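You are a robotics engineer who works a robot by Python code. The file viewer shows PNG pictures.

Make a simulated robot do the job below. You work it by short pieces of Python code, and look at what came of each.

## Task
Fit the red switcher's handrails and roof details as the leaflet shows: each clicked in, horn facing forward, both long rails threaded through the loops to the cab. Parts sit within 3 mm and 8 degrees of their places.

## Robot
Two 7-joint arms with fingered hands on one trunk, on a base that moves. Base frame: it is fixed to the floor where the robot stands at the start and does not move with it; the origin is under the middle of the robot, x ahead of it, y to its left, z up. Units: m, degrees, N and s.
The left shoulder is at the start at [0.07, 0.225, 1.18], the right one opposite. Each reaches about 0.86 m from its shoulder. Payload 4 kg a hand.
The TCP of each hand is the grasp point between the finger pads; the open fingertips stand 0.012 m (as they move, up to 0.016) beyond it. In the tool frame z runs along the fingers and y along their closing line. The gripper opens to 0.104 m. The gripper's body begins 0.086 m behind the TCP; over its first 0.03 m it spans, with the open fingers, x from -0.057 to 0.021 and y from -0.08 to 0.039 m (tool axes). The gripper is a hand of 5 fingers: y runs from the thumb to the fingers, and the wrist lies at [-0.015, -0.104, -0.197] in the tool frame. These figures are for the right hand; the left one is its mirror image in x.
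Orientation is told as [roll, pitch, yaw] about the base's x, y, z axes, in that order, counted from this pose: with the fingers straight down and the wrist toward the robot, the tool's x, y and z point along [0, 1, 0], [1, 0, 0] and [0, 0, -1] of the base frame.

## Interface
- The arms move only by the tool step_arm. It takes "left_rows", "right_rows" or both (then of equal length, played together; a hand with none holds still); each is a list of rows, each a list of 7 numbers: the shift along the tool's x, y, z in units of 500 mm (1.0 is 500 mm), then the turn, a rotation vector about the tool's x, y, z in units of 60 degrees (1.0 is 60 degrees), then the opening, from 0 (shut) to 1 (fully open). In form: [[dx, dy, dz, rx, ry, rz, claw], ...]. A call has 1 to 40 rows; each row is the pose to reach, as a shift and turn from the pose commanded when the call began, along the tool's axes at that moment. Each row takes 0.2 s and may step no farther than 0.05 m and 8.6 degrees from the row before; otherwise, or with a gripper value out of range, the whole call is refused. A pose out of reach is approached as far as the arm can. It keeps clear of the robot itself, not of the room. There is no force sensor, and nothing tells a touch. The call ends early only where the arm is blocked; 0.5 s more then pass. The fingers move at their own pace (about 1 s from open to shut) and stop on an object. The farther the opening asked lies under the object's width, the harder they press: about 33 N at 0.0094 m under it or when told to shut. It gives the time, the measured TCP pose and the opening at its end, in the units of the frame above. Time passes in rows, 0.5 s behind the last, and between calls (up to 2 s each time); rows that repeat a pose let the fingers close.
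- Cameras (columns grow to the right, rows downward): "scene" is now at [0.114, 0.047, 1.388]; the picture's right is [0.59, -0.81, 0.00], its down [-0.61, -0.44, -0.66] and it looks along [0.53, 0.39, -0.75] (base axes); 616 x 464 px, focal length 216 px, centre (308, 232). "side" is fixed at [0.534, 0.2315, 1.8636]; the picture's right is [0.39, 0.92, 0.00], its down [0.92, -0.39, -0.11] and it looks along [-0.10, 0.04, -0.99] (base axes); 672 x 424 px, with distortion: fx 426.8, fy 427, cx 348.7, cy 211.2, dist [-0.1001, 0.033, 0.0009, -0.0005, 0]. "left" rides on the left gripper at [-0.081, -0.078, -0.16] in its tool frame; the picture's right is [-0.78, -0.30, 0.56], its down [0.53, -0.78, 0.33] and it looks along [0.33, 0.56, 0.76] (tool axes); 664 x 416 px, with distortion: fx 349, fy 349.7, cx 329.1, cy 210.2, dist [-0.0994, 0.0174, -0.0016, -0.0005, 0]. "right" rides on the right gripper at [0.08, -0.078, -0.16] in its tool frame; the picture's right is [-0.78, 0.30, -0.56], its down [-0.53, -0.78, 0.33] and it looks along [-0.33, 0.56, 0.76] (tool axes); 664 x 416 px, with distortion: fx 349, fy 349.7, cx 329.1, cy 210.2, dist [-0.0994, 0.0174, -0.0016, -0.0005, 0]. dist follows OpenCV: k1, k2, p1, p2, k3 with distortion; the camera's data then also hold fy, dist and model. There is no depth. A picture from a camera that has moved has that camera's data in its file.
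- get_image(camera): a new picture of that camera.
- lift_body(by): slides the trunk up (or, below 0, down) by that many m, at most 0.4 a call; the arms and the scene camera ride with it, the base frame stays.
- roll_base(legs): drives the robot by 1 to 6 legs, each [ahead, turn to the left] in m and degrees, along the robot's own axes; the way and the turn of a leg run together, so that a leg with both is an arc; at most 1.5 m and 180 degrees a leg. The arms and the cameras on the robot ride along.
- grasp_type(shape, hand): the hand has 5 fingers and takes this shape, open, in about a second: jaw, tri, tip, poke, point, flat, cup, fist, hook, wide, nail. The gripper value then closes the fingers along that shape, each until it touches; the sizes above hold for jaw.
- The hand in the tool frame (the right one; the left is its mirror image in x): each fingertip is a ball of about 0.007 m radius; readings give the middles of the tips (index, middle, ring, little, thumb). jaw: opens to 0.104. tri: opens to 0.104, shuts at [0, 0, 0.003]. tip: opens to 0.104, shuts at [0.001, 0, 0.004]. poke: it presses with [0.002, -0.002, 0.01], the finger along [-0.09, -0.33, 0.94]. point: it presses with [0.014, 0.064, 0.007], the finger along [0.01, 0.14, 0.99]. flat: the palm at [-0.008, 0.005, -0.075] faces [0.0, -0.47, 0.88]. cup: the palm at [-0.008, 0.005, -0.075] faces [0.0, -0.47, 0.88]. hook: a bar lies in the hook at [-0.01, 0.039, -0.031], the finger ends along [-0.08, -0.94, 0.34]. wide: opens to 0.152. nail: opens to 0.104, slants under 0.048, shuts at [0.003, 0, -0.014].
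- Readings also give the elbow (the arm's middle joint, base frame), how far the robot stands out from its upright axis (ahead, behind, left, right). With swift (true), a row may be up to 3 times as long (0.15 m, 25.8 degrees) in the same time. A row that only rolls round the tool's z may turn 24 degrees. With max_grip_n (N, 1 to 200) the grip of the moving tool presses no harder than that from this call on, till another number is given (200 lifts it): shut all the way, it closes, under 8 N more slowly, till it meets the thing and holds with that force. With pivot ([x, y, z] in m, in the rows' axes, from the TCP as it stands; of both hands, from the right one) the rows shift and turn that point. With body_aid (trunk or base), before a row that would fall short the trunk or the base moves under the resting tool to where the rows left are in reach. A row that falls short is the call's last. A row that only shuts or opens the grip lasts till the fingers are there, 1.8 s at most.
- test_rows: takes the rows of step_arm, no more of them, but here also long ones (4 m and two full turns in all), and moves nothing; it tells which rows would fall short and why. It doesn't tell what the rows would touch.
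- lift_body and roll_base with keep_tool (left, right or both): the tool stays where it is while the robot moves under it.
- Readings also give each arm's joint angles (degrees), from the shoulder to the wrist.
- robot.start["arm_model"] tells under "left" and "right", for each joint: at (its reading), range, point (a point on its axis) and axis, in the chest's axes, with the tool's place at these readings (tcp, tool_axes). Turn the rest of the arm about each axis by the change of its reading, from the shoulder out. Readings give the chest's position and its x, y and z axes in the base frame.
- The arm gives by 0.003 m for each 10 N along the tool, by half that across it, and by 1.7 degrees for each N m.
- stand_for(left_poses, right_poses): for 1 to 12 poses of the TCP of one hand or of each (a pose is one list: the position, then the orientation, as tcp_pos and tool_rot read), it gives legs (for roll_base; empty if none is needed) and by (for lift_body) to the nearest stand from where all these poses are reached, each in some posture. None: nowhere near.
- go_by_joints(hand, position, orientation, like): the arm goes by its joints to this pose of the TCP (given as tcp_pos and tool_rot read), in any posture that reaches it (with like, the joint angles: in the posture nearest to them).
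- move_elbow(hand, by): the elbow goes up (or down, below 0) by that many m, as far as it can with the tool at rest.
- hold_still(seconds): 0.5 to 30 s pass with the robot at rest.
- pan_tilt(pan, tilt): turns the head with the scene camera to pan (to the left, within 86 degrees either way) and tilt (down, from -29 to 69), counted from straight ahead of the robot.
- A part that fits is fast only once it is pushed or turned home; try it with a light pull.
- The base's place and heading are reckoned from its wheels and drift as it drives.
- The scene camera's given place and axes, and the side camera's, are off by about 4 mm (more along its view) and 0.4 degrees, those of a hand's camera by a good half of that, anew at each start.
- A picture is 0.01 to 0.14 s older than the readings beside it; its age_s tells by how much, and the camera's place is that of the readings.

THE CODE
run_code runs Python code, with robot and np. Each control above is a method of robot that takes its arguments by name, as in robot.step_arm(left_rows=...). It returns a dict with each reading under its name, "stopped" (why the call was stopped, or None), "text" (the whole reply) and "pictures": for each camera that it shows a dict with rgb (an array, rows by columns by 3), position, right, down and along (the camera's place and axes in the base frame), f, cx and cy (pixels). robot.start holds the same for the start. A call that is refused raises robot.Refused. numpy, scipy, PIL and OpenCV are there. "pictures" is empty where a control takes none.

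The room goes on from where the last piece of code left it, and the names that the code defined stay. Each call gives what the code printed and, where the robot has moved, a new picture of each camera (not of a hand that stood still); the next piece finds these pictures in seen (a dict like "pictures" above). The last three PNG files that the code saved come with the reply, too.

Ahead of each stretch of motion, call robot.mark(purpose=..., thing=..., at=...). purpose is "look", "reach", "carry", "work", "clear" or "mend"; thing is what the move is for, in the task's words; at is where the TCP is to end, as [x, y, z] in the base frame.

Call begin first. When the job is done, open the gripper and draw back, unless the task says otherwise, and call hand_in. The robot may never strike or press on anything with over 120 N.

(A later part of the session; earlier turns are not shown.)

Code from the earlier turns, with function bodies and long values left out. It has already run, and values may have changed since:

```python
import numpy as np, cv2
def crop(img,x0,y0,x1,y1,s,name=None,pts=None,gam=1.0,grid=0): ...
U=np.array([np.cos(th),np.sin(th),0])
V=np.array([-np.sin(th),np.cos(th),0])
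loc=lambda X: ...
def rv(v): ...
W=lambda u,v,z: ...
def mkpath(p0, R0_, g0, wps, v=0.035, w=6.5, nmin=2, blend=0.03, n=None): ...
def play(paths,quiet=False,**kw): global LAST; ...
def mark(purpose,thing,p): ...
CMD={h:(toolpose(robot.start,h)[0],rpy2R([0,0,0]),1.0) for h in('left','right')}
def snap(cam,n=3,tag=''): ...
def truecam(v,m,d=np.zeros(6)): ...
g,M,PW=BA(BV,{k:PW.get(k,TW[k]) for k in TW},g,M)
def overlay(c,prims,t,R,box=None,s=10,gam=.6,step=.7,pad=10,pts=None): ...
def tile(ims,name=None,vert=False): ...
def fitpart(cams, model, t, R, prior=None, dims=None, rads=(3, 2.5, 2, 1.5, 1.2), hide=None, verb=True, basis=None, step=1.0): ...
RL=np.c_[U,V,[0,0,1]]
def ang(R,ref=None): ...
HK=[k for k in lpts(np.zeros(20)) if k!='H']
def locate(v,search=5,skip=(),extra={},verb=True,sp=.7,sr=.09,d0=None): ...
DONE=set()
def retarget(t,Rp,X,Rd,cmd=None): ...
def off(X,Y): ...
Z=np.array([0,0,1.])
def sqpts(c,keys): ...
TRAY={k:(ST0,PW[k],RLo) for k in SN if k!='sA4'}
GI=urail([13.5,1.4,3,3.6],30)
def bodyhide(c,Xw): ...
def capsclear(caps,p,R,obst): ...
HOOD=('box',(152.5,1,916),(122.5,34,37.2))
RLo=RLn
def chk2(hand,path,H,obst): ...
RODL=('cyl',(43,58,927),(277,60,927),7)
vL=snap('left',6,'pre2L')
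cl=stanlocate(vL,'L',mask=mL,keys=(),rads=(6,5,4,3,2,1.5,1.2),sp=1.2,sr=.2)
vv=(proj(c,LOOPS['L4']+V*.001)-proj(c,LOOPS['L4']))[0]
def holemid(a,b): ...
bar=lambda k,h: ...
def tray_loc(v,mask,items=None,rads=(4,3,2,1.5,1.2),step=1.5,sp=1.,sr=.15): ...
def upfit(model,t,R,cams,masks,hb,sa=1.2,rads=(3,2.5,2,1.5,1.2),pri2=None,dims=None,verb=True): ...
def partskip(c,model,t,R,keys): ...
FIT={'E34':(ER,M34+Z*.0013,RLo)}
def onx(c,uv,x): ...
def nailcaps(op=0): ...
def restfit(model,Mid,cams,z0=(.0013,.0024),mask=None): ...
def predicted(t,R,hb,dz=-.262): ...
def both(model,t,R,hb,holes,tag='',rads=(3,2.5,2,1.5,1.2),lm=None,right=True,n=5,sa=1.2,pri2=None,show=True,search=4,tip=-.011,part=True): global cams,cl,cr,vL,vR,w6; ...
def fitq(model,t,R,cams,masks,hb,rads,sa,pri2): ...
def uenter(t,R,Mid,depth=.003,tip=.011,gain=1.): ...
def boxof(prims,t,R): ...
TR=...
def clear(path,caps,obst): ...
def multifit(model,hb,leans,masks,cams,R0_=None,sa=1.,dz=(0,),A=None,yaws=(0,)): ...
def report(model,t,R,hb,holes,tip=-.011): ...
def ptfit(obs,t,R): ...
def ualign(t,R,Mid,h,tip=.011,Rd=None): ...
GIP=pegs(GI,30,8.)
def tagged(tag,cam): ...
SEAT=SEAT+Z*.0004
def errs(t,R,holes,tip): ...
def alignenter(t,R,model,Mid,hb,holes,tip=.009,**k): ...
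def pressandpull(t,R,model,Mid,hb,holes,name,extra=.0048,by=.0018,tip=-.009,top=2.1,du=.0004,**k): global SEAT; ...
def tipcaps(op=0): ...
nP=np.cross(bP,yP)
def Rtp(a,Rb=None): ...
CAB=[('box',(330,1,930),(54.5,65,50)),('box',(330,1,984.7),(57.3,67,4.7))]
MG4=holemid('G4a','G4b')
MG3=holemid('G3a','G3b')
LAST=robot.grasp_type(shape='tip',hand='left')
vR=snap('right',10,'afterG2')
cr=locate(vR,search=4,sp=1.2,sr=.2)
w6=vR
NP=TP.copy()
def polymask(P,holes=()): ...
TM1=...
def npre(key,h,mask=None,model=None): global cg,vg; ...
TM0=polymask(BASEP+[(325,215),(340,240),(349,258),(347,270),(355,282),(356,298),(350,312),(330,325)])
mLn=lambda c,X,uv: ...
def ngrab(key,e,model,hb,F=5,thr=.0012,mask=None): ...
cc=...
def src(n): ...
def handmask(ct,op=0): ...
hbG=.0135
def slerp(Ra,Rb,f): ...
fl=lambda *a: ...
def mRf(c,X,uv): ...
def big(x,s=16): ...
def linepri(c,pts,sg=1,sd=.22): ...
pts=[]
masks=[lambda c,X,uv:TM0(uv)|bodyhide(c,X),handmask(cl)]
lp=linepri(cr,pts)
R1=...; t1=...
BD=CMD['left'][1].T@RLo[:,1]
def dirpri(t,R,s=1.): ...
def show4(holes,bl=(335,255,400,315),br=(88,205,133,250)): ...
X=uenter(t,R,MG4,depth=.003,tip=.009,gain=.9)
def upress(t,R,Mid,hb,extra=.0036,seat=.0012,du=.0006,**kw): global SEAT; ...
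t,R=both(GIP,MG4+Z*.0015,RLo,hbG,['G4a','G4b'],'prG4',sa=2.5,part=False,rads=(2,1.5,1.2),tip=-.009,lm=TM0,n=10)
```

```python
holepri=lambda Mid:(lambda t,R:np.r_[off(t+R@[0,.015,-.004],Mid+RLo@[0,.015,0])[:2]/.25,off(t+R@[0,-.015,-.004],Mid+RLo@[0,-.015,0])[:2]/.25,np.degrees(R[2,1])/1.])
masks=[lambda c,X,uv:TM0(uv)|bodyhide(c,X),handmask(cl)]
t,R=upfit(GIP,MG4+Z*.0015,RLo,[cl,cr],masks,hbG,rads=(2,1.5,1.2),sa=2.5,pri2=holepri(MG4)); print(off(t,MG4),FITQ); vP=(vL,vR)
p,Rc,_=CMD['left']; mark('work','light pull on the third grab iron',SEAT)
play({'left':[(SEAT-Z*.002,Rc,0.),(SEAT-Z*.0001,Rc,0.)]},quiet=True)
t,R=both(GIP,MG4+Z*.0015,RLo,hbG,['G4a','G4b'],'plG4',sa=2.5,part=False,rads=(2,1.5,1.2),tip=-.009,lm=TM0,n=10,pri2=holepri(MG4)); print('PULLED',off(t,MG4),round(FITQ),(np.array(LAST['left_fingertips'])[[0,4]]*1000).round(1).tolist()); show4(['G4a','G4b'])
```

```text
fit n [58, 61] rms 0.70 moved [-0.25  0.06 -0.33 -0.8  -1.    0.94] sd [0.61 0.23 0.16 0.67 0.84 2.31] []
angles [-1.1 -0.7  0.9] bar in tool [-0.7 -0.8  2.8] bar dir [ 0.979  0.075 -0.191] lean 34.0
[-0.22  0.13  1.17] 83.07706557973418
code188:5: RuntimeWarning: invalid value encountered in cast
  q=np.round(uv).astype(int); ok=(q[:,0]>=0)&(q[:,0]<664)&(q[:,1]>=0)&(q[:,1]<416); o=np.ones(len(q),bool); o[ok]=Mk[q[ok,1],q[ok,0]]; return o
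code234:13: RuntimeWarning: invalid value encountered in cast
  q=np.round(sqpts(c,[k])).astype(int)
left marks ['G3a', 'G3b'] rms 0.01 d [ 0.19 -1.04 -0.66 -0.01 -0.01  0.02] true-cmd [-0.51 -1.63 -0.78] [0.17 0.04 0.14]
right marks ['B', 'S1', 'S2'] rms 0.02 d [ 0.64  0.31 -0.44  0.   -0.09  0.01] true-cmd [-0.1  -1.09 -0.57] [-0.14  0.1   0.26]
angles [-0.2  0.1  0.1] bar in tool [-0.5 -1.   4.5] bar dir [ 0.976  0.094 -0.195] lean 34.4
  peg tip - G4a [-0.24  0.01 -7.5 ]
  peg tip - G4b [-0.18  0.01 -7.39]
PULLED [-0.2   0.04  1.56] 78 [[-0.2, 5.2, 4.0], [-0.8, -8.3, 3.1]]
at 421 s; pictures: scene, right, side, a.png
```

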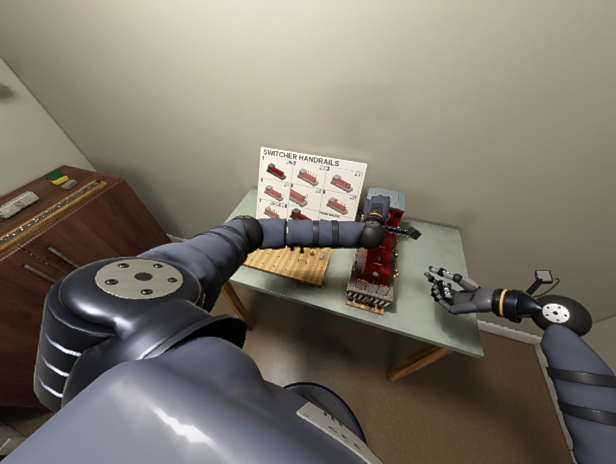

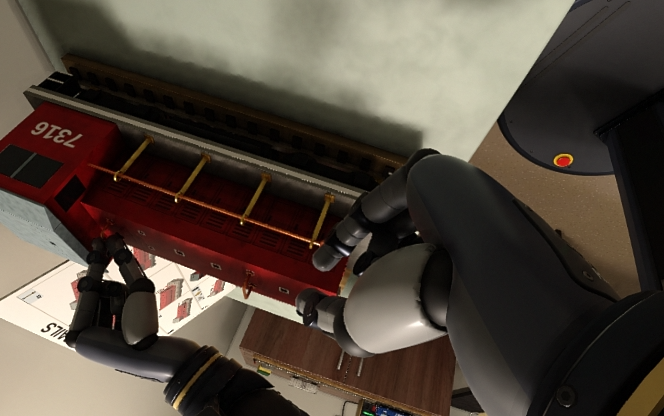

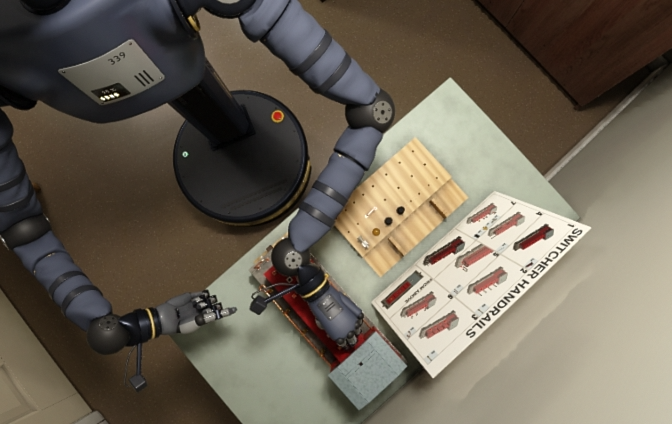

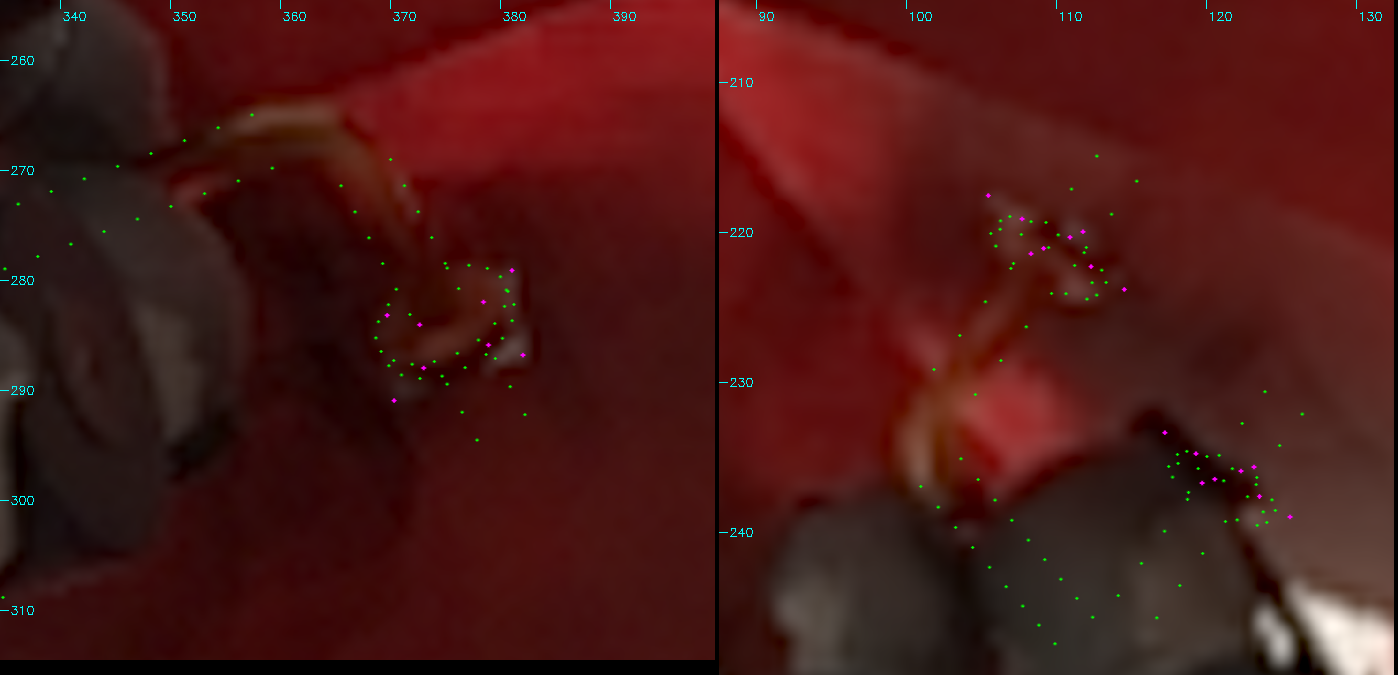

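```python
play({'left':[(SEAT+Z*.0021,Rc,0.)]},quiet=True)
t,R=both(GIP,MG4+Z*.002,RLo,hbG,['G4a','G4b'],'pl2G4',sa=2.5,part=False,rads=(2.5,2,1.5,1.2),tip=-.009,lm=TM0,n=10,pri2=holepri(MG4)); print('PULLED',off(t,MG4),round(FITQ),(np.array(LAST['left_fingertips'])[[0,4]]*1000).round(1).tolist()); show4(['G4a','G4b'])
```

```text
left marks ['G3a', 'G3b'] rms 0.01 d [ 0.49 -1.16 -0.29 -0.01 -0.01  0.02] true-cmd [-0.89 -1.7  -0.73] [0.16 0.04 0.18]
right marks ['G3a', 'G3b', 'B', 'S1', 'S2'] rms 0.02 d [ 0.52  0.43 -0.58  0.02 -0.1   0.01] true-cmd [-0.35 -0.76 -0.39] [-0.14  0.06  0.21]
angles [-0.3  0.8 -1.4] bar in tool [ 0.  -1.7  6.6] bar dir [ 0.977  0.115 -0.178] lean 35.1
  peg tip - G4a [ 0.19 -0.05 -7.36]
  peg tip - G4b [-0.54 -0.04 -7.21]
PULLED [-0.05 -0.    1.71] 71 [[-1.3, 2.9, 3.6], [-0.8, -8.3, 3.1]]
at 422 s; pictures: scene, right, side, a.png
```

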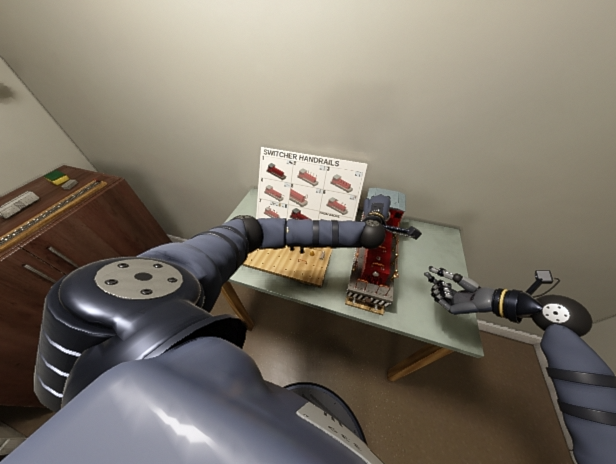

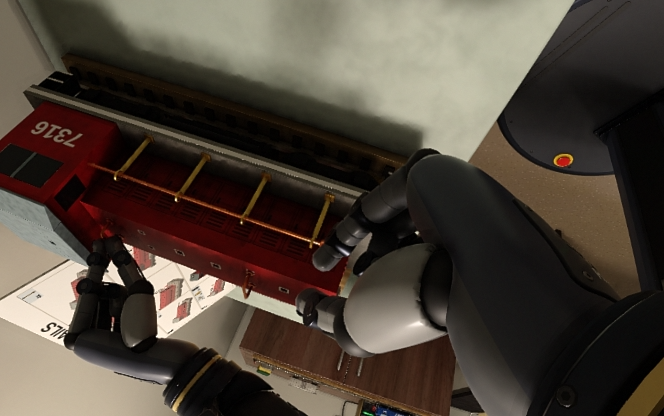

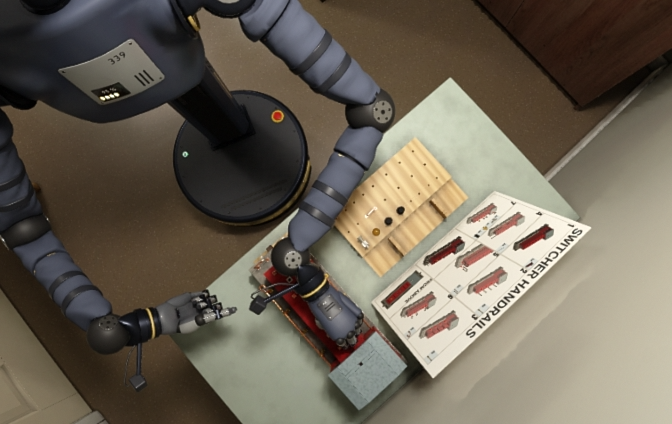

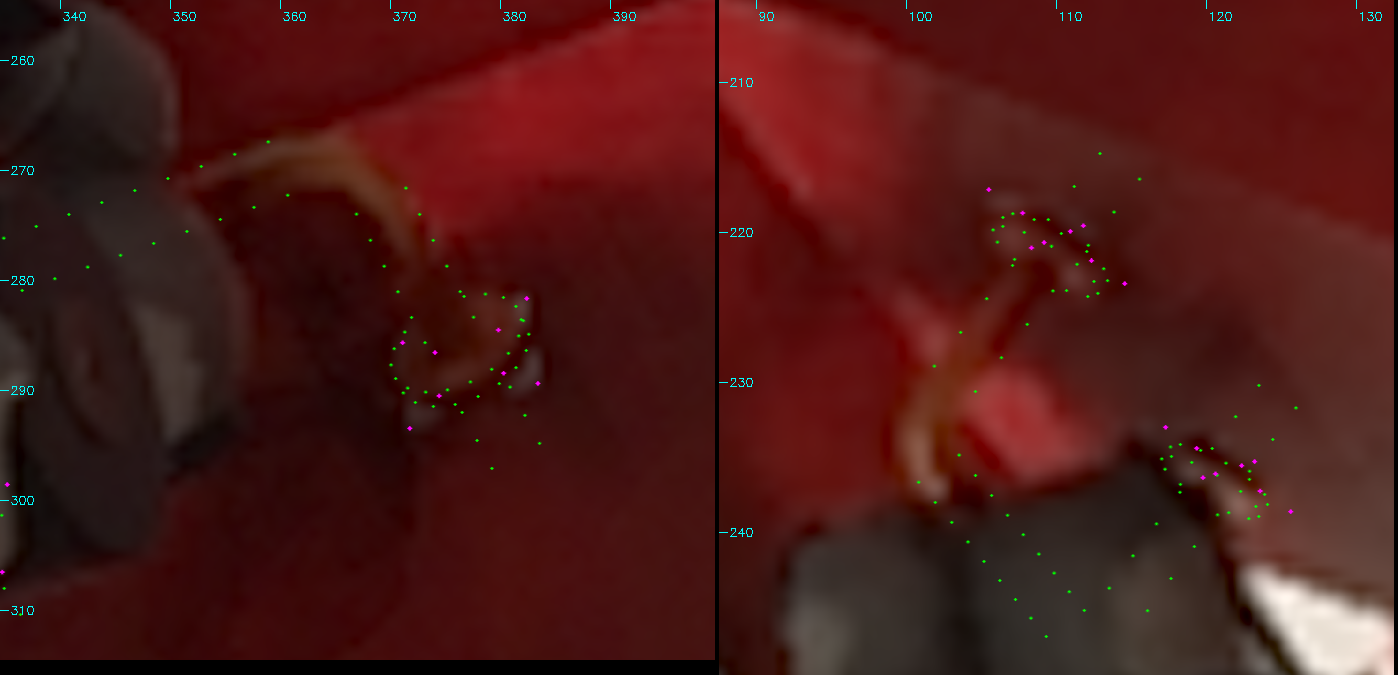

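```python
p,Rc,_=CMD['left']; n_=Rc@nP
mark('clear','third grab iron',p-n_*.035)
play({'left':[(p,Rc,.06),(p-n_*.003,Rc,.07),(p-n_*.012,Rc,.09),(p-n_*.024,Rc,.11),(p-n_*.035,Rc,.12)]},quiet=True,max_grip_n=4)
print((np.array(LAST['left_fingertips'])[[0,4]]*1000).round(1).tolist())
FIT['G4']=(GI,MG4+Z*.0011,RLo); DONE|={'G4a','G4b'}
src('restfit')
vL=snap('left',10,'relG4'); vR=snap('right',12,'relG4')
oth=lambda c:[k for m_,a,b in FIT.values() for k in partskip(c,m_,a,b,HK)]
c=truecam(vL,M['left']); cl=locate(vL,search=4,skip=[k for k in HK if TM1(sqpts(c,[k])).any()]+oth(c),sp=1.,sr=.15)
c=truecam(vR,M['right'],w6['d']); hm=handmask(cl,6); cr=locate(vR,search=3,skip=[k for k in HK if hm(c,PW[k][None]+Z*.001,None)[0]]+oth(c),sp=1.2,sr=.2)
masks=[lambda c,X,uv:TM1(uv)|bodyhide(c,X),hm]
t,R=upfit(GI,MG4+Z*.0015,RLo,[cl,cr],masks,hbG,rads=(2,1.5,1.2),sa=2.5); print('G4 rest',off(t,MG4),FITQ)
t2,R2=upfit(GI,holemid(['G2a','G2b'])+Z*.0015 if False else (PW['G2a']+PW['G2b'])/2+Z*.0015,RLo,[cr],[hm],hbG,rads=(2,1.5,1.2),sa=1.,pri2=holepri((PW['G2a']+PW['G2b'])/2)); print('G2 right only',off(t2,(PW['G2a']+PW['G2b'])/2))
t3,R3=upfit(GI,MG4+Z*.0015,RLo,[cr],[hm],hbG,rads=(2,1.5,1.2),sa=1.,pri2=holepri(MG4)); print('G4 right only',off(t3,MG4))
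tile([overlay(cl,GI,t,R,s=9,step=1.5,pad=10,pts=sqpts(cl,['G4a','G4b'])),overlay(cr,GI,t,R,box=(88,205,133,255),s=13,step=1.8,pts=sqpts(cr,['G4a','G4b']))],'a.png')
```

```text
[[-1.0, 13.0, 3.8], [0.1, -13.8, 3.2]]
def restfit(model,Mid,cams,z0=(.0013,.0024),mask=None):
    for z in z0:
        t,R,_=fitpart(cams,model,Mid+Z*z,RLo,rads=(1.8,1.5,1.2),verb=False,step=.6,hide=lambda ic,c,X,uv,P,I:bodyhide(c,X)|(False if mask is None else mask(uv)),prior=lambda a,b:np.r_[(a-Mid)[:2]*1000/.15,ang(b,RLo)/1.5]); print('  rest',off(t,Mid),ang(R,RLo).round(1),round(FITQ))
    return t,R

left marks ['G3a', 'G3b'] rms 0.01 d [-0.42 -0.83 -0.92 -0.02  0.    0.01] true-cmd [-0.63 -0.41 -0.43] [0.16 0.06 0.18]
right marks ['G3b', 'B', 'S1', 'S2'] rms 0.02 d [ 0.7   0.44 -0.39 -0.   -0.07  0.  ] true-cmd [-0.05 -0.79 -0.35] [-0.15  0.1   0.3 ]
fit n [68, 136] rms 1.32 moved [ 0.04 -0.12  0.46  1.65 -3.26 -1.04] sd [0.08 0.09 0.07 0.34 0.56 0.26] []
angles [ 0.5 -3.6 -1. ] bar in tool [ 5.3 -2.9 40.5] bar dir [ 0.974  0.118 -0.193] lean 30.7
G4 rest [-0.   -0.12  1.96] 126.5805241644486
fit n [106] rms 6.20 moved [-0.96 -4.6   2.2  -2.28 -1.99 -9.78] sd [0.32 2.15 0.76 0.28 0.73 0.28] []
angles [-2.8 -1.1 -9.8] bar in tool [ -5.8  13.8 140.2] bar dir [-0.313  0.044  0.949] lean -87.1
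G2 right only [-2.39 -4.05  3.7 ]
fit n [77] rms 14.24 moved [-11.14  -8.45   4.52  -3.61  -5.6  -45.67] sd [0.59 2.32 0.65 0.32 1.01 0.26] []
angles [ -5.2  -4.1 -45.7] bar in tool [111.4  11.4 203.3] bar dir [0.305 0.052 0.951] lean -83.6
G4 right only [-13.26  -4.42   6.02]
at 424 s; pictures: scene, left, side, a.png
```

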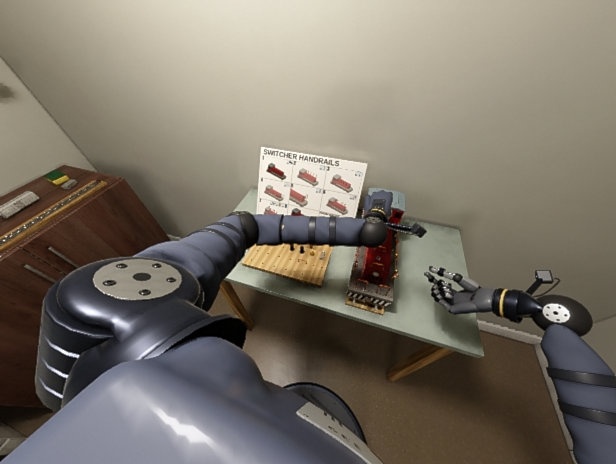

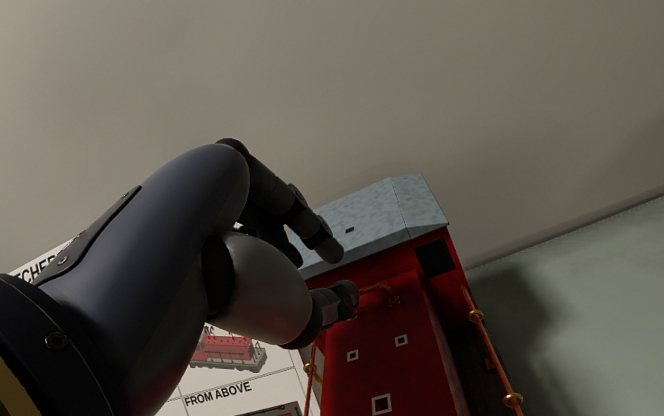

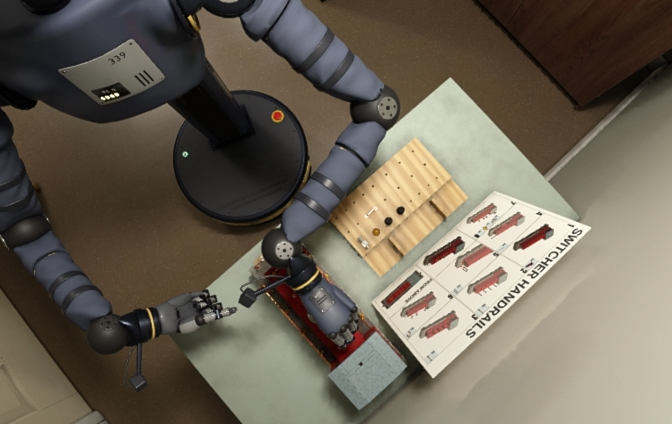

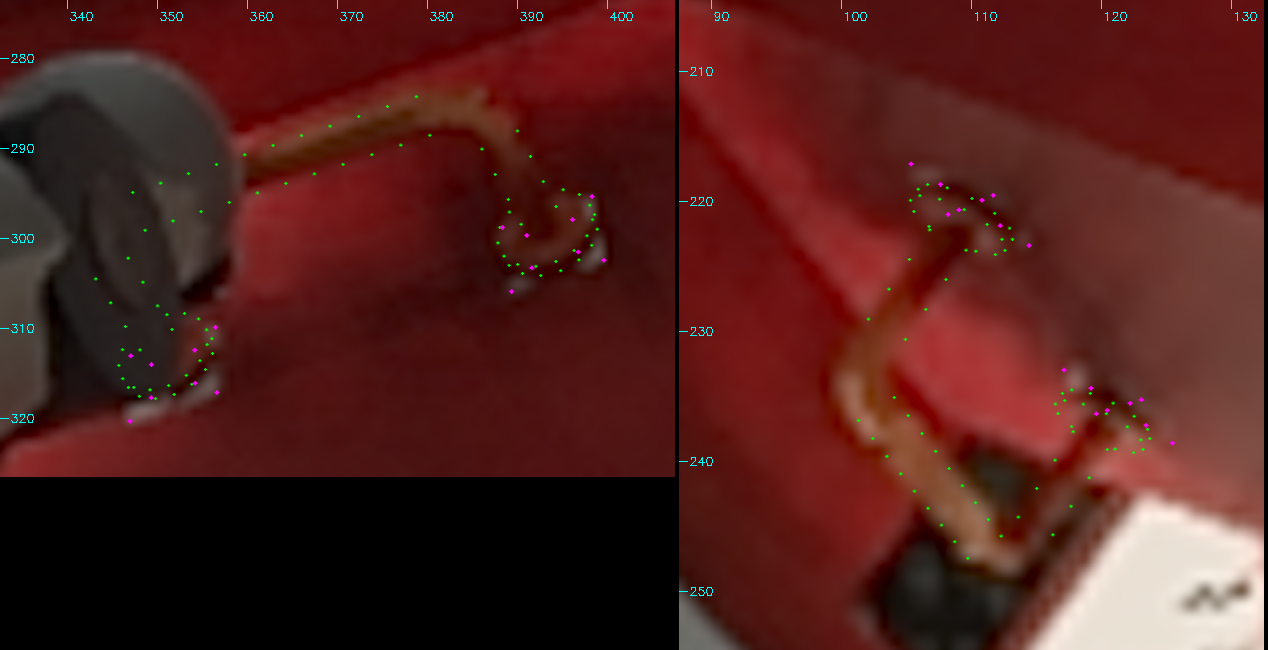

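```python
MG2_=(PW['G2a']+PW['G2b'])/2
print('G4 right'); restfit(GI,MG4,[cr]); print('G2 right'); restfit(GI,MG2_,[cr]); print('G4 left'); restfit(GI,MG4,[cl],mask=TM1)
def holepri(Mid): return lambda t,R:np.r_[(t+R@[0,.015,-.004]-Mid-RLo@[0,.015,0])[:2]*1000/.25,(t+R@[0,-.015,-.004]-Mid-RLo@[0,-.015,0])[:2]*1000/.25,np.degrees(R[2,1])/1.]
ims=[]
for tag in('prG4','plG4','pl2G4','relG4'):
    v=tagged(tag,'right'); ims.append(crop(v['rgb'],96,213,118,243,15,gam=.5,grid=2))
tile(ims,'a.png')
tile([overlay(cr,GI,MG2_+Z*.0011,RLo,s=14,step=2.5,pad=6,pts=sqpts(cr,['G2a','G2b'])),overlay(cr,GI,MG4+Z*.0011,RLo,s=14,step=2.5,pad=6,pts=sqpts(cr,['G4a','G4b']))],'b.png')
```

```text
G4 right
  rest [-0.08  0.07  1.61] [-0.5 -0.2 -0.9] 121
  rest [-0.04  0.06  1.71] [-0.1 -0.9 -1. ] 122
G2 right
  rest [0.   0.   1.83] [-0.5 -0.9 -0.5] 121
  rest [0.01 0.   1.82] [-0.4 -0.8 -0.5] 122
G4 left
  rest [ 0.03 -0.01  1.04] [-0.7 -0.3  1.1] 50
  rest [ 0.02 -0.    1.11] [-0.4 -0.1  1.3] 52
at 424 s; pictures: a.png, b.png
```

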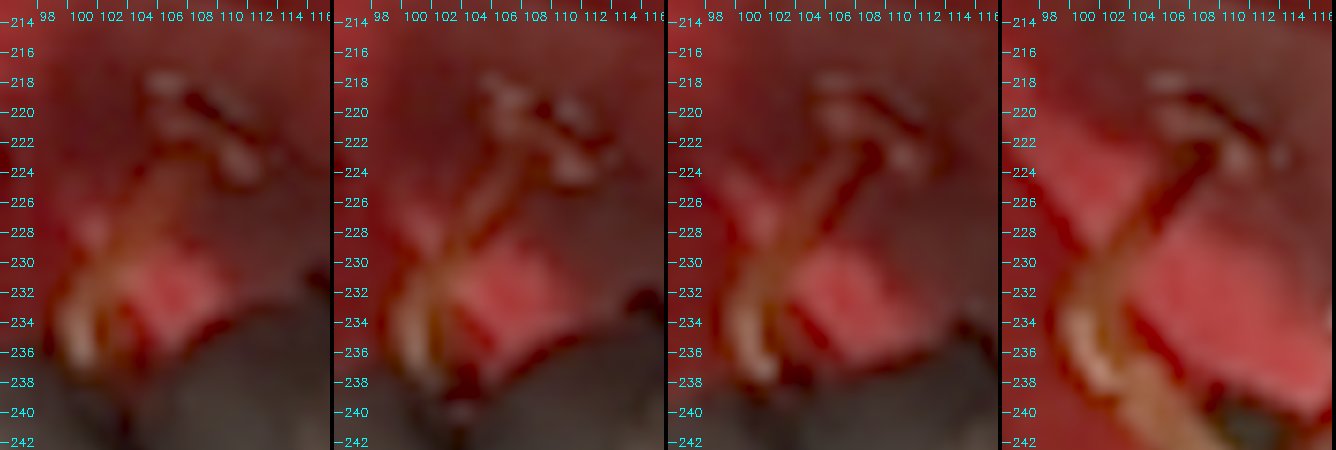

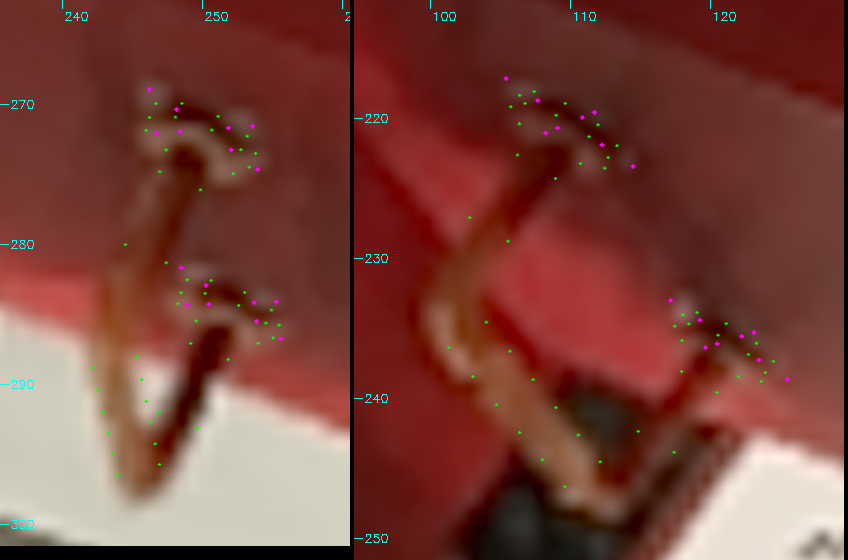

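```python
print(TRAY.keys(),NP)
Rg=Rtp(25); Xb=bar('g4',hbG); pg=Xb-Rg@NP; n_=Rg@nP; print(loc(Xb),loc(pg))
Rc=CMD['left'][1]
wps=[(W(175,70,1015),slerp(Rc,Rg,.3),.12),(W(80,205,935),slerp(Rc,Rg,.85),.12),(pg-n_*.035,Rg,.12),(pg-n_*.010,Rg,.12)]
path=mkpath(*CMD['left'],wps,v=.035,blend=.035)+[(pg-n_*.003,Rg,.12),(pg,Rg,.12)]
for a,b,_ in path: print((loc(a)*1000).round(0),end=' ')
TRb=TR+[('cyl',(121.5,296.4,820),(121.5,296.4,848),10)]
OB=fl(HOOD,RODL,CAB,boxof(*FIT['G2'])[0],boxof(*FIT['G4'])[0],TRb)
ok=chk2('left',path,tipcaps(6),OB)
print('at G3',[capsclear(tipcaps(op),MG3+Z*.0146-Rtp(25,RLo)@NP,Rtp(25,RLo),fl(HOOD,CAB,boxof(*FIT['G4'])[0])).round(1) for op in(0,4)])
```

```text
dict_keys(['g4']) [-0.0009 -0.0014  0.0034]
[0.07674895 0.23929239 0.83432597] [0.07656134 0.24097069 0.83771391]
[ 227.    7. 1005.] [ 219.   17. 1006.] [ 204.   35. 1009.] [ 184.   59. 1012.] [ 166.   83. 1006.] [149. 107. 993.] [133. 130. 979.] [116. 153. 966.] [100. 176. 952.] [ 85. 199. 935.] [ 74. 217. 912.] [ 67. 232. 886.] [ 65. 240. 864.] [ 70. 241. 851.] [ 72. 241. 847.] [ 75. 241. 840.] [ 77. 241. 838.] left 17 q min [ 19.  34. -74. 100. -35. -78.  95.] max [ 50.  72. -67. 129. -10. -60. 128.] end [ 19.  68. -74. 115. -35. -60. 128.] elbow [0.12 0.52 1.14] lowest elbow 1.1
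  min clear [33. 57. 39. 31. 51. 35.  1. 43. 20. 13. 25.]
   every row is in reach
at G3 [array([ 3.9, 38.2, 34.6, 17.5]), array([ 2.2, 35.5, 31.5, 14.6])]
at 424 s; pictures: scene, side
```

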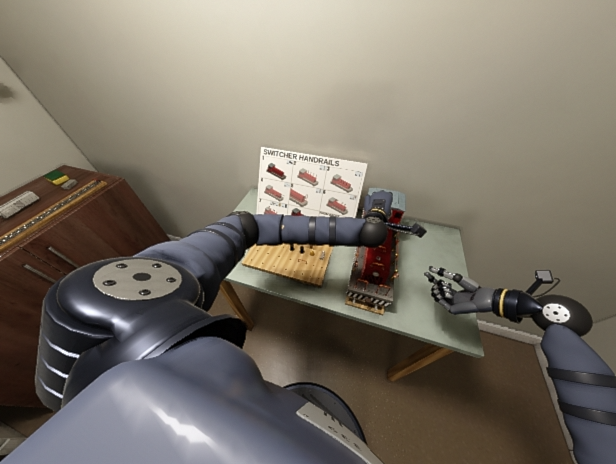

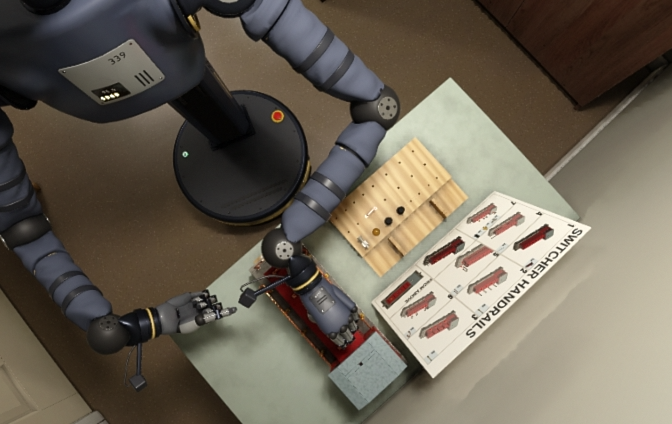

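```python
mark('reach','last grab iron',pg)
play({'left':path},quiet=True)
e=npre('g4',hbG,TM1); print('err',(RL.T@e*1000).round(2))
```

```text
edges 37 rms 0.64 d [ 0.1  -0.89 -0.53  0.   -0.    0.  ] true-cmd [-0.63 -1.47 -0.73]
bar in tool [ 0.39 -0.4   2.73] tips [[-1.0, 13.0, 3.8], [0.1, -13.8, 3.2]]
err [0.62 1.48 0.72]
at 428 s; pictures: scene, left, side, a.png
```

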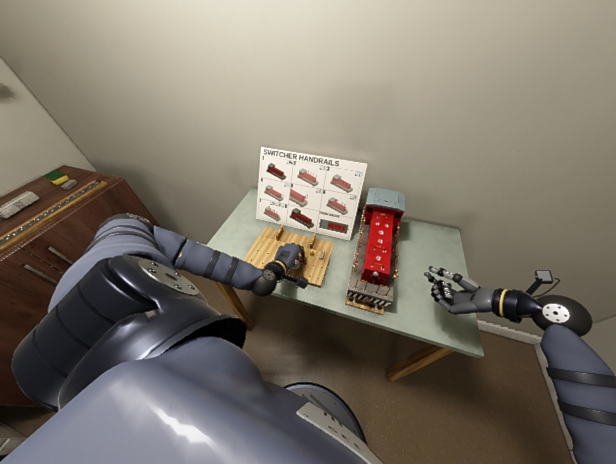

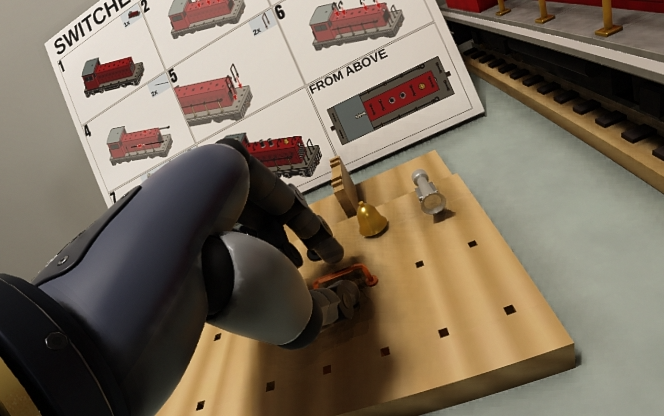

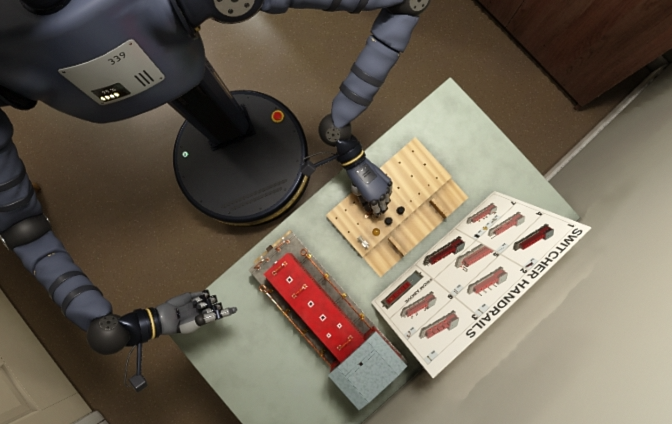

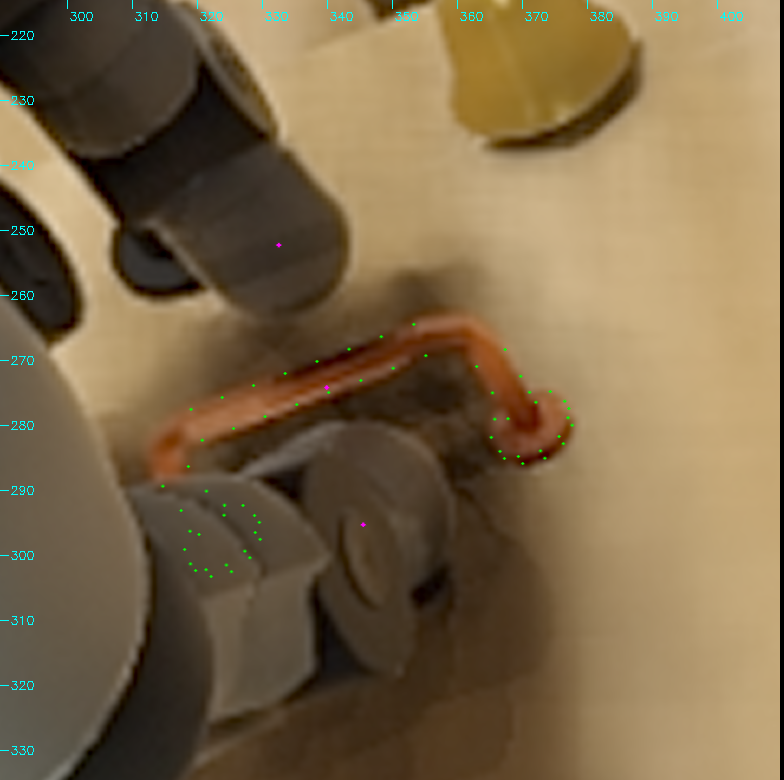

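```python
e2=e*[1,1,0]
t,R=ngrab('g4',e2,GI,hbG,F=4,thr=.0012,mask=TM0)
p,Rc,_=CMD['left']
mark('carry','last grab iron',MG3+Z*.018)
play({'left':[(p+Z*z_,Rc,0.) for z_ in(.0015,.0045,.010,.020)]},quiet=True)
print((np.array(LAST['left_fingertips'])[[0,4]]*1000).round(1).tolist())
vv=snap('left',6,'liftg4'); cc=tray_loc(vv,TM0,items=[])
tile([overlay(cc,GIP,t+Z*.02,R,box=(320,240,410,330),s=7,step=2)],'a.png')
```

```text
tips [[-2.1, 1.3, 4.1], [-0.2, -10.2, 2.6]] apart 11.8
edges 30 rms 0.69 d [ 0.29 -0.82 -0.24 -0.    0.   -0.  ] true-cmd [-0.72 -0.56  0.19]
fit n [63] rms 0.65 moved [ 0.09  0.04 -0.04  1.02 -4.37 -0.13] sd [0.27 0.16 0.29 0.7  0.69 0.82] []
angles [-0.5 -4.5 -0.6] bar in tool [-1.3 -2.2  3.4] bar dir [ 0.977  0.089 -0.193] lean 20.5
moved in the tray [ 0.1   0.01 -0.04]
[[-1.7, 2.6, 4.0], [0.1, -9.5, 3.5]]
Traceback (most recent call last):
  File "code295", line 7, in <module>
    vv=snap('left',6,'liftg4'); cc=tray_loc(vv,TM0,items=[])
                                   ~~~~~~~~^^^^^^^^^^^^^^^^^
  File "code230", line 16, in tray_loc
    v['lg']=c['lg']; XX,NN,QQ,WW=[np.concatenate(a) for a in(XX,NN,QQ,WW)]
            ~^^^^^^
KeyError: 'lg'
at 431 s; pictures: scene, left, side, b.png
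```

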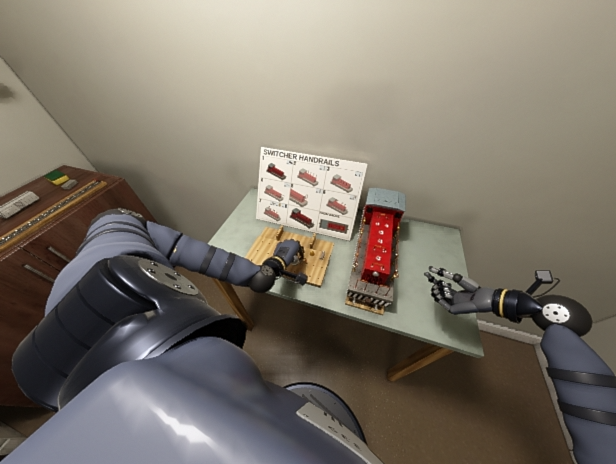

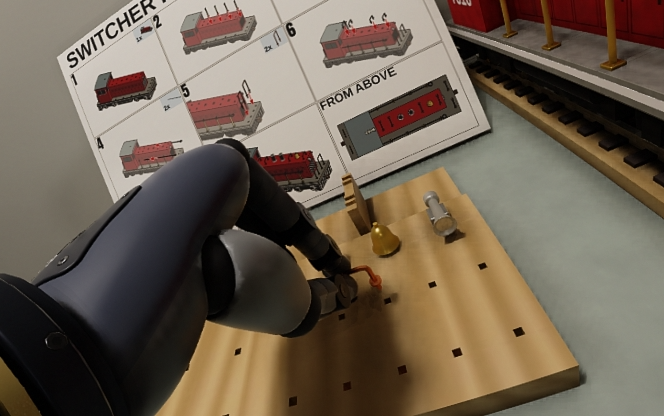

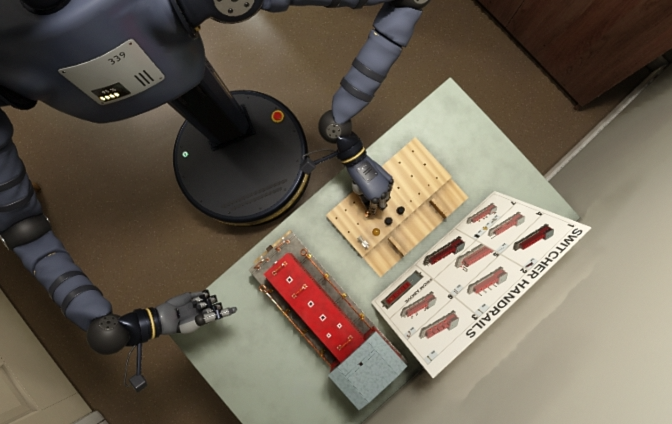

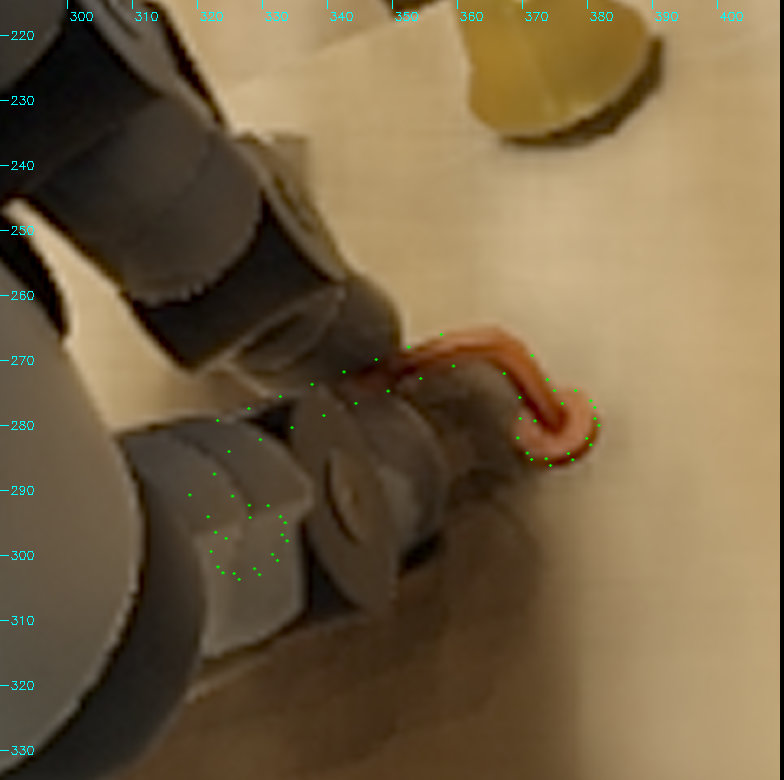

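```python
c=truecam(vv,M['left']); Rt_=c['tR']; tp_=c['tp']
BD=np.array([.977,.089,-.193]); b0=np.array([-.0013,-.0022,.0036])
def inhand(t,R): return np.r_[(Rt_.T@(t+R@[0,0,hbG]-tp_)-b0)*1000/.5,np.degrees(Rt_.T@R[:,1]-BD)/.7]
for ln in(0,5,10):
    R1=R@rv([0,ln,0]); t1=tp_+Rt_@b0-R1@[0,0,hbG]
    t1,R1,_=fitpart([c],GIP,t1,R1,prior=inhand,rads=(3,2,1.5,1.2),hide=lambda ic,c,X,uv,P,I:TM0(uv),verb=False); print(FITQ,end=' '); print(ang(R1,RLo).round(1),(Rt_.T@(t1+R1@[0,0,hbG]-tp_)*1000).round(1))
tile([overlay(c,GIP,t1,R1,box=(335,255,400,310),s=11,step=1.5)],'a.png')
```

```text
44.08302667559506 [-0.3 -4.4 -0.7] [-1.1 -2.1  3.4]
43.461938503866094 [-0.3 -4.4 -0.8] [-1.1 -2.1  3.4]
43.41004428692667 [-0.3 -4.4 -0.7] [-1.1 -2.1  3.4]
at 431 s; pictures: a.png
```

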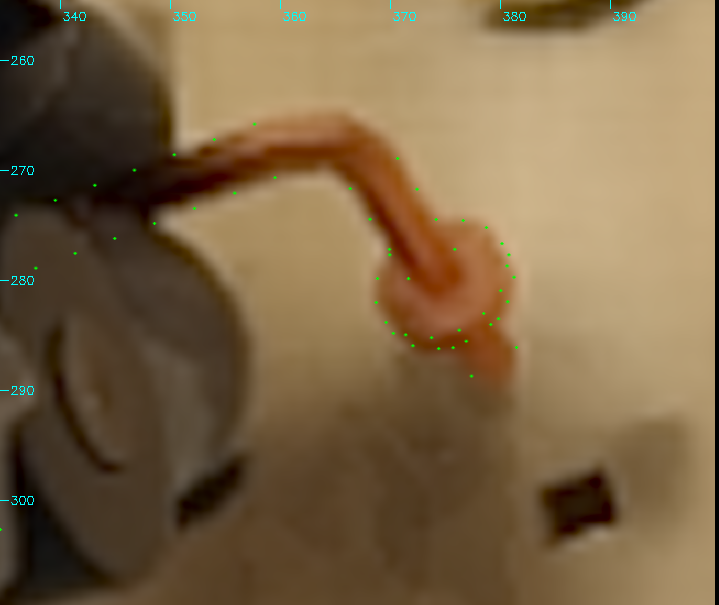

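```python
Xh=MG3+Z*.016
tcm=CMD['left'][0]+CMD['left'][1]@(Rt_.T@(t1-tp_)); Rcm=CMD['left'][1]@Rt_.T@R1
tg=retarget(tcm,Rcm,Xh+V*.0013,RLo); Rc=CMD['left'][1]
wps=[(W(84,222,915),slerp(Rc,tg[1],.3),0.),(W(140,100,1000),slerp(Rc,tg[1],.8),0.),(tg[0]+Z*.018-U*.012+V*.015,tg[1],0.),(tg[0]+Z*.008,tg[1],0.)]
path=mkpath(*CMD['left'],wps,v=.032,blend=.03)+[(tg[0]+Z*.003,tg[1],0.),tg]
for a,b,_ in path: print((loc(a)*1000).round(0),end=' ')
if chk2('left',path,tipcaps(0),OB):
    play({'left':path},quiet=True)
    t,R=both(GIP,Xh,RLo,hbG,['G3a','G3b'],'hovG3',lm=TM0,tip=-.009,sa=4.,rads=(4,3,2.5,2,1.5,1.2),n=10,pri2=dirpri); print(FITQ)
```

```text
[ 78. 241. 862.] [ 79. 237. 874.] [ 82. 229. 894.] [ 88. 214. 918.] [ 98. 193. 936.] [108. 170. 951.] [118. 147. 967.] [129. 125. 983.] [141. 101. 996.] [ 158.   78. 1001.] [ 176.   55. 1002.] [ 195.   33. 1003.] [ 209.   15. 1001.] [216.   7. 996.] [218.   3. 994.] [218.   3. 989.] [218.   3. 986.] left 17 q min [ 21.  33. -74.  98. -31. -80.  89.] max [ 54.  72. -66. 128.   6. -61. 126.] end [ 54.  33. -67.  98.   4. -76.  90.] elbow [0.31 0.39 1.11] lowest elbow 1.11
  min clear [20. 55. 41. 35. 52. 22. 28. 44. 21. 19. 39.]
   every row is in reach
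  partial G3b 0.92 0.94 [-0.05 -0.22]
left marks ['S2', 'G3b'] rms 0.03 d [ 0.05 -0.65 -0.84 -0.    0.02 -0.02] true-cmd [-0.5  -0.9  -1.17] [ 0.02 -0.31  0.05]
  partial G3a 1.0 0.84 [0.15 0.05]
  partial G3b 1.0 0.88 [-0.1  -0.06]
right marks ['G3a', 'G3b', 'B', 'S1', 'S2'] rms 0.06 d [ 0.32  0.15 -0.43  0.03 -0.11 -0.09] true-cmd [-0.31 -1.04 -0.48] [-0.13  0.07  0.16]
fit n [65, 85] rms 0.75 moved [-0.03  0.02  0.    0.35 -0.26 -0.01] sd [0.09 0.07 0.16 0.61 0.41 0.34] []
angles [ 0.  -1.3 -1.7] bar in tool [-1.9 -2.6  0.9] bar dir [ 0.976  0.122 -0.182] lean 19.6
  peg tip - G3a [-0.87  0.02  8.16]
  peg tip - G3b [-1.77  0.03  8.14]
96.80123849729527
at 434 s; pictures: scene, left, side, a.png
```

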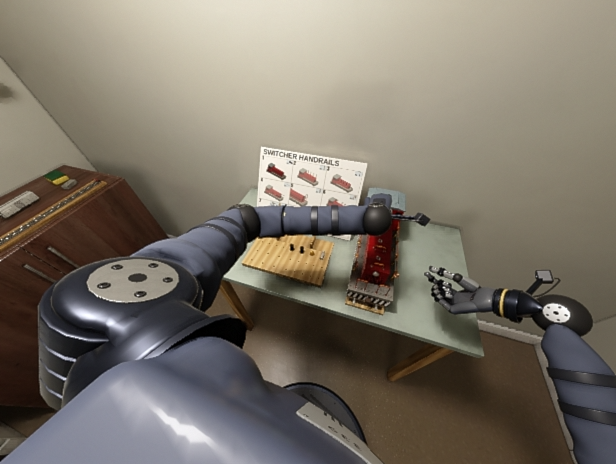

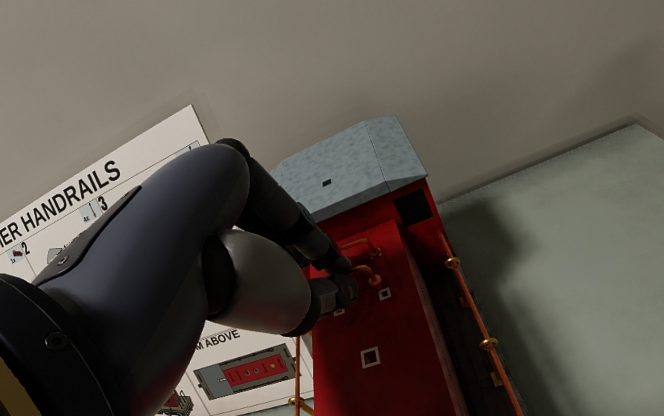

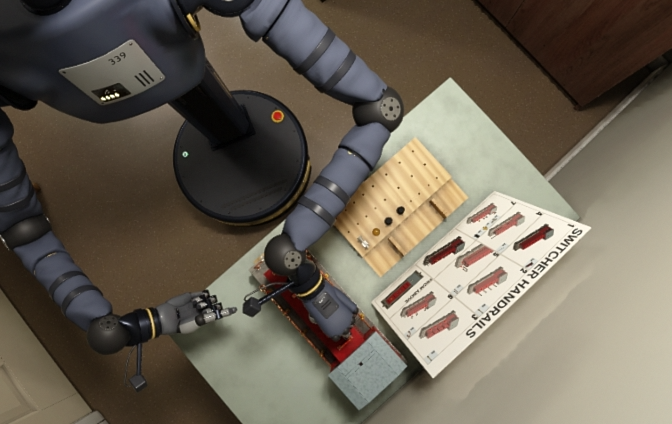

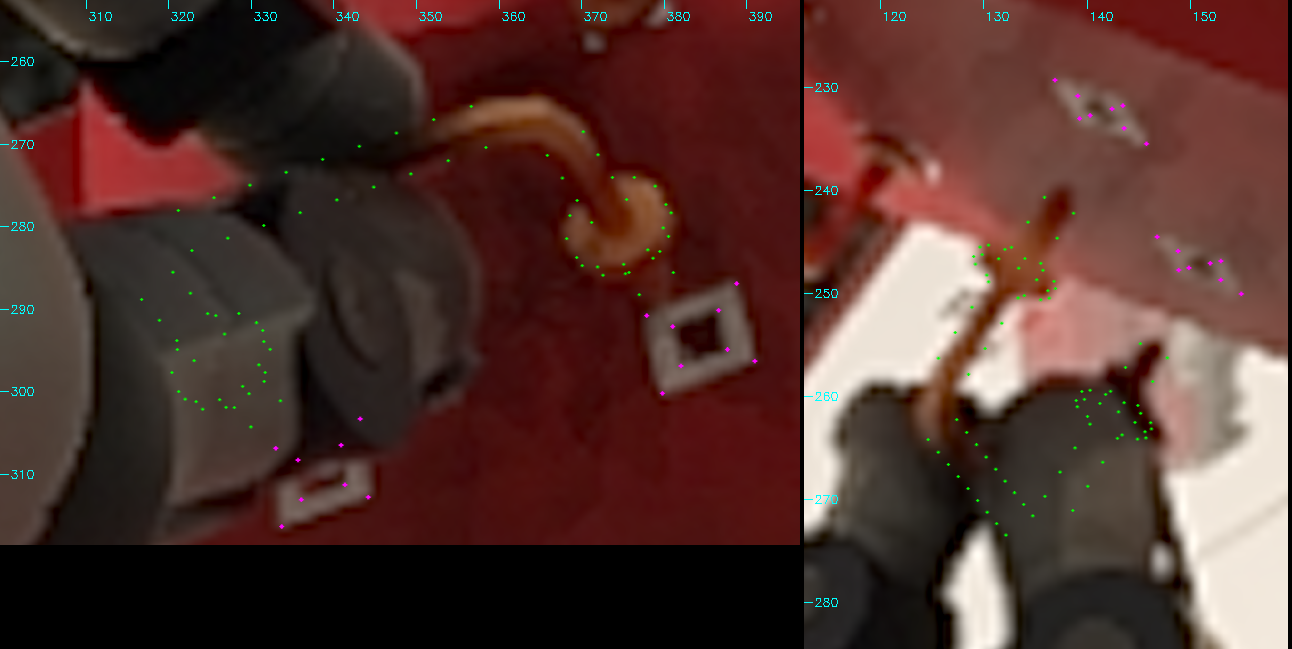

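```python
BD=cl['tR'].T@R[:,1]
H3=['G3a','G3b']; kw=dict(lm=TM0,n=10,pri2=dirpri)
t,R=alignenter(t,R,GIP,MG3,hbG,H3,tip=.009,**kw); print((np.array(LAST['left_fingertips'])[[0,4]]*1000).round(1).tolist())
```

```text
partial G3b 0.84 0.91 [-0.03 -0.3 ]
left marks ['S2', 'G3b'] rms 0.03 d [ 0.71 -0.71 -0.8  -0.    0.02 -0.01] true-cmd [ 0.15 -0.87 -0.57] [ 0.   -0.03  0.15]
  partial G3a 0.96 0.79 [0.01 0.02]
  partial G3b 0.98 0.79 [-0.01 -0.03]
right marks ['B', 'S1', 'S2', 'G3a', 'G3b'] rms 0.02 d [ 0.44  0.13 -0.26  0.01 -0.13  0.  ] true-cmd [-0.23 -1.04 -0.36] [-0.18  0.09  0.2 ]
fit n [69, 86] rms 0.81 moved [ 0.07  0.09 -0.17 -0.75  1.09 -0.24] sd [0.09 0.07 0.15 0.59 0.41 0.34] []
angles [-0.  -0.4  0.5] bar in tool [-1.9 -2.7  0.7] bar dir [ 0.976  0.116 -0.184] lean 18.9
  peg tip - G3a [0.49 0.05 2.66]
  peg tip - G3b [0.73 0.05 2.68]
q 96
left marks ['S2'] rms 0.01 d [ 0.59 -0.91 -0.2  -0.01 -0.01  0.01] true-cmd [ 0.56 -1.07 -1.35] [ 0.05 -0.13  0.16]
  partial G3a 0.35 0.92 [0.26 0.26]
right marks ['B', 'S1', 'S2', 'G3a'] rms 0.07 d [ 0.43  0.06 -0.34 -0.   -0.09 -0.07] true-cmd [-0.3  -1.19 -0.39] [-0.15  0.1   0.18]
fit n [69, 80] rms 0.88 moved [-0.09 -0.01 -0.05 -0.22  0.48  0.51] sd [0.22 0.11 0.15 0.64 0.55 0.84] []
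angles [ 0.8 -1.3  0.1] bar in tool [-2.2 -2.8 -0.1] bar dir [ 0.973  0.126 -0.195] lean 18.0
  peg tip - G3a [ 0.49 -0.06 -2.75]
  peg tip - G3b [ 0.57 -0.06 -3.19]
ENTERED? q 85
[[-1.7, 2.6, 4.0], [0.0, -9.7, 3.2]]
at 436 s; pictures: scene, left, side, b.png, a.png
```

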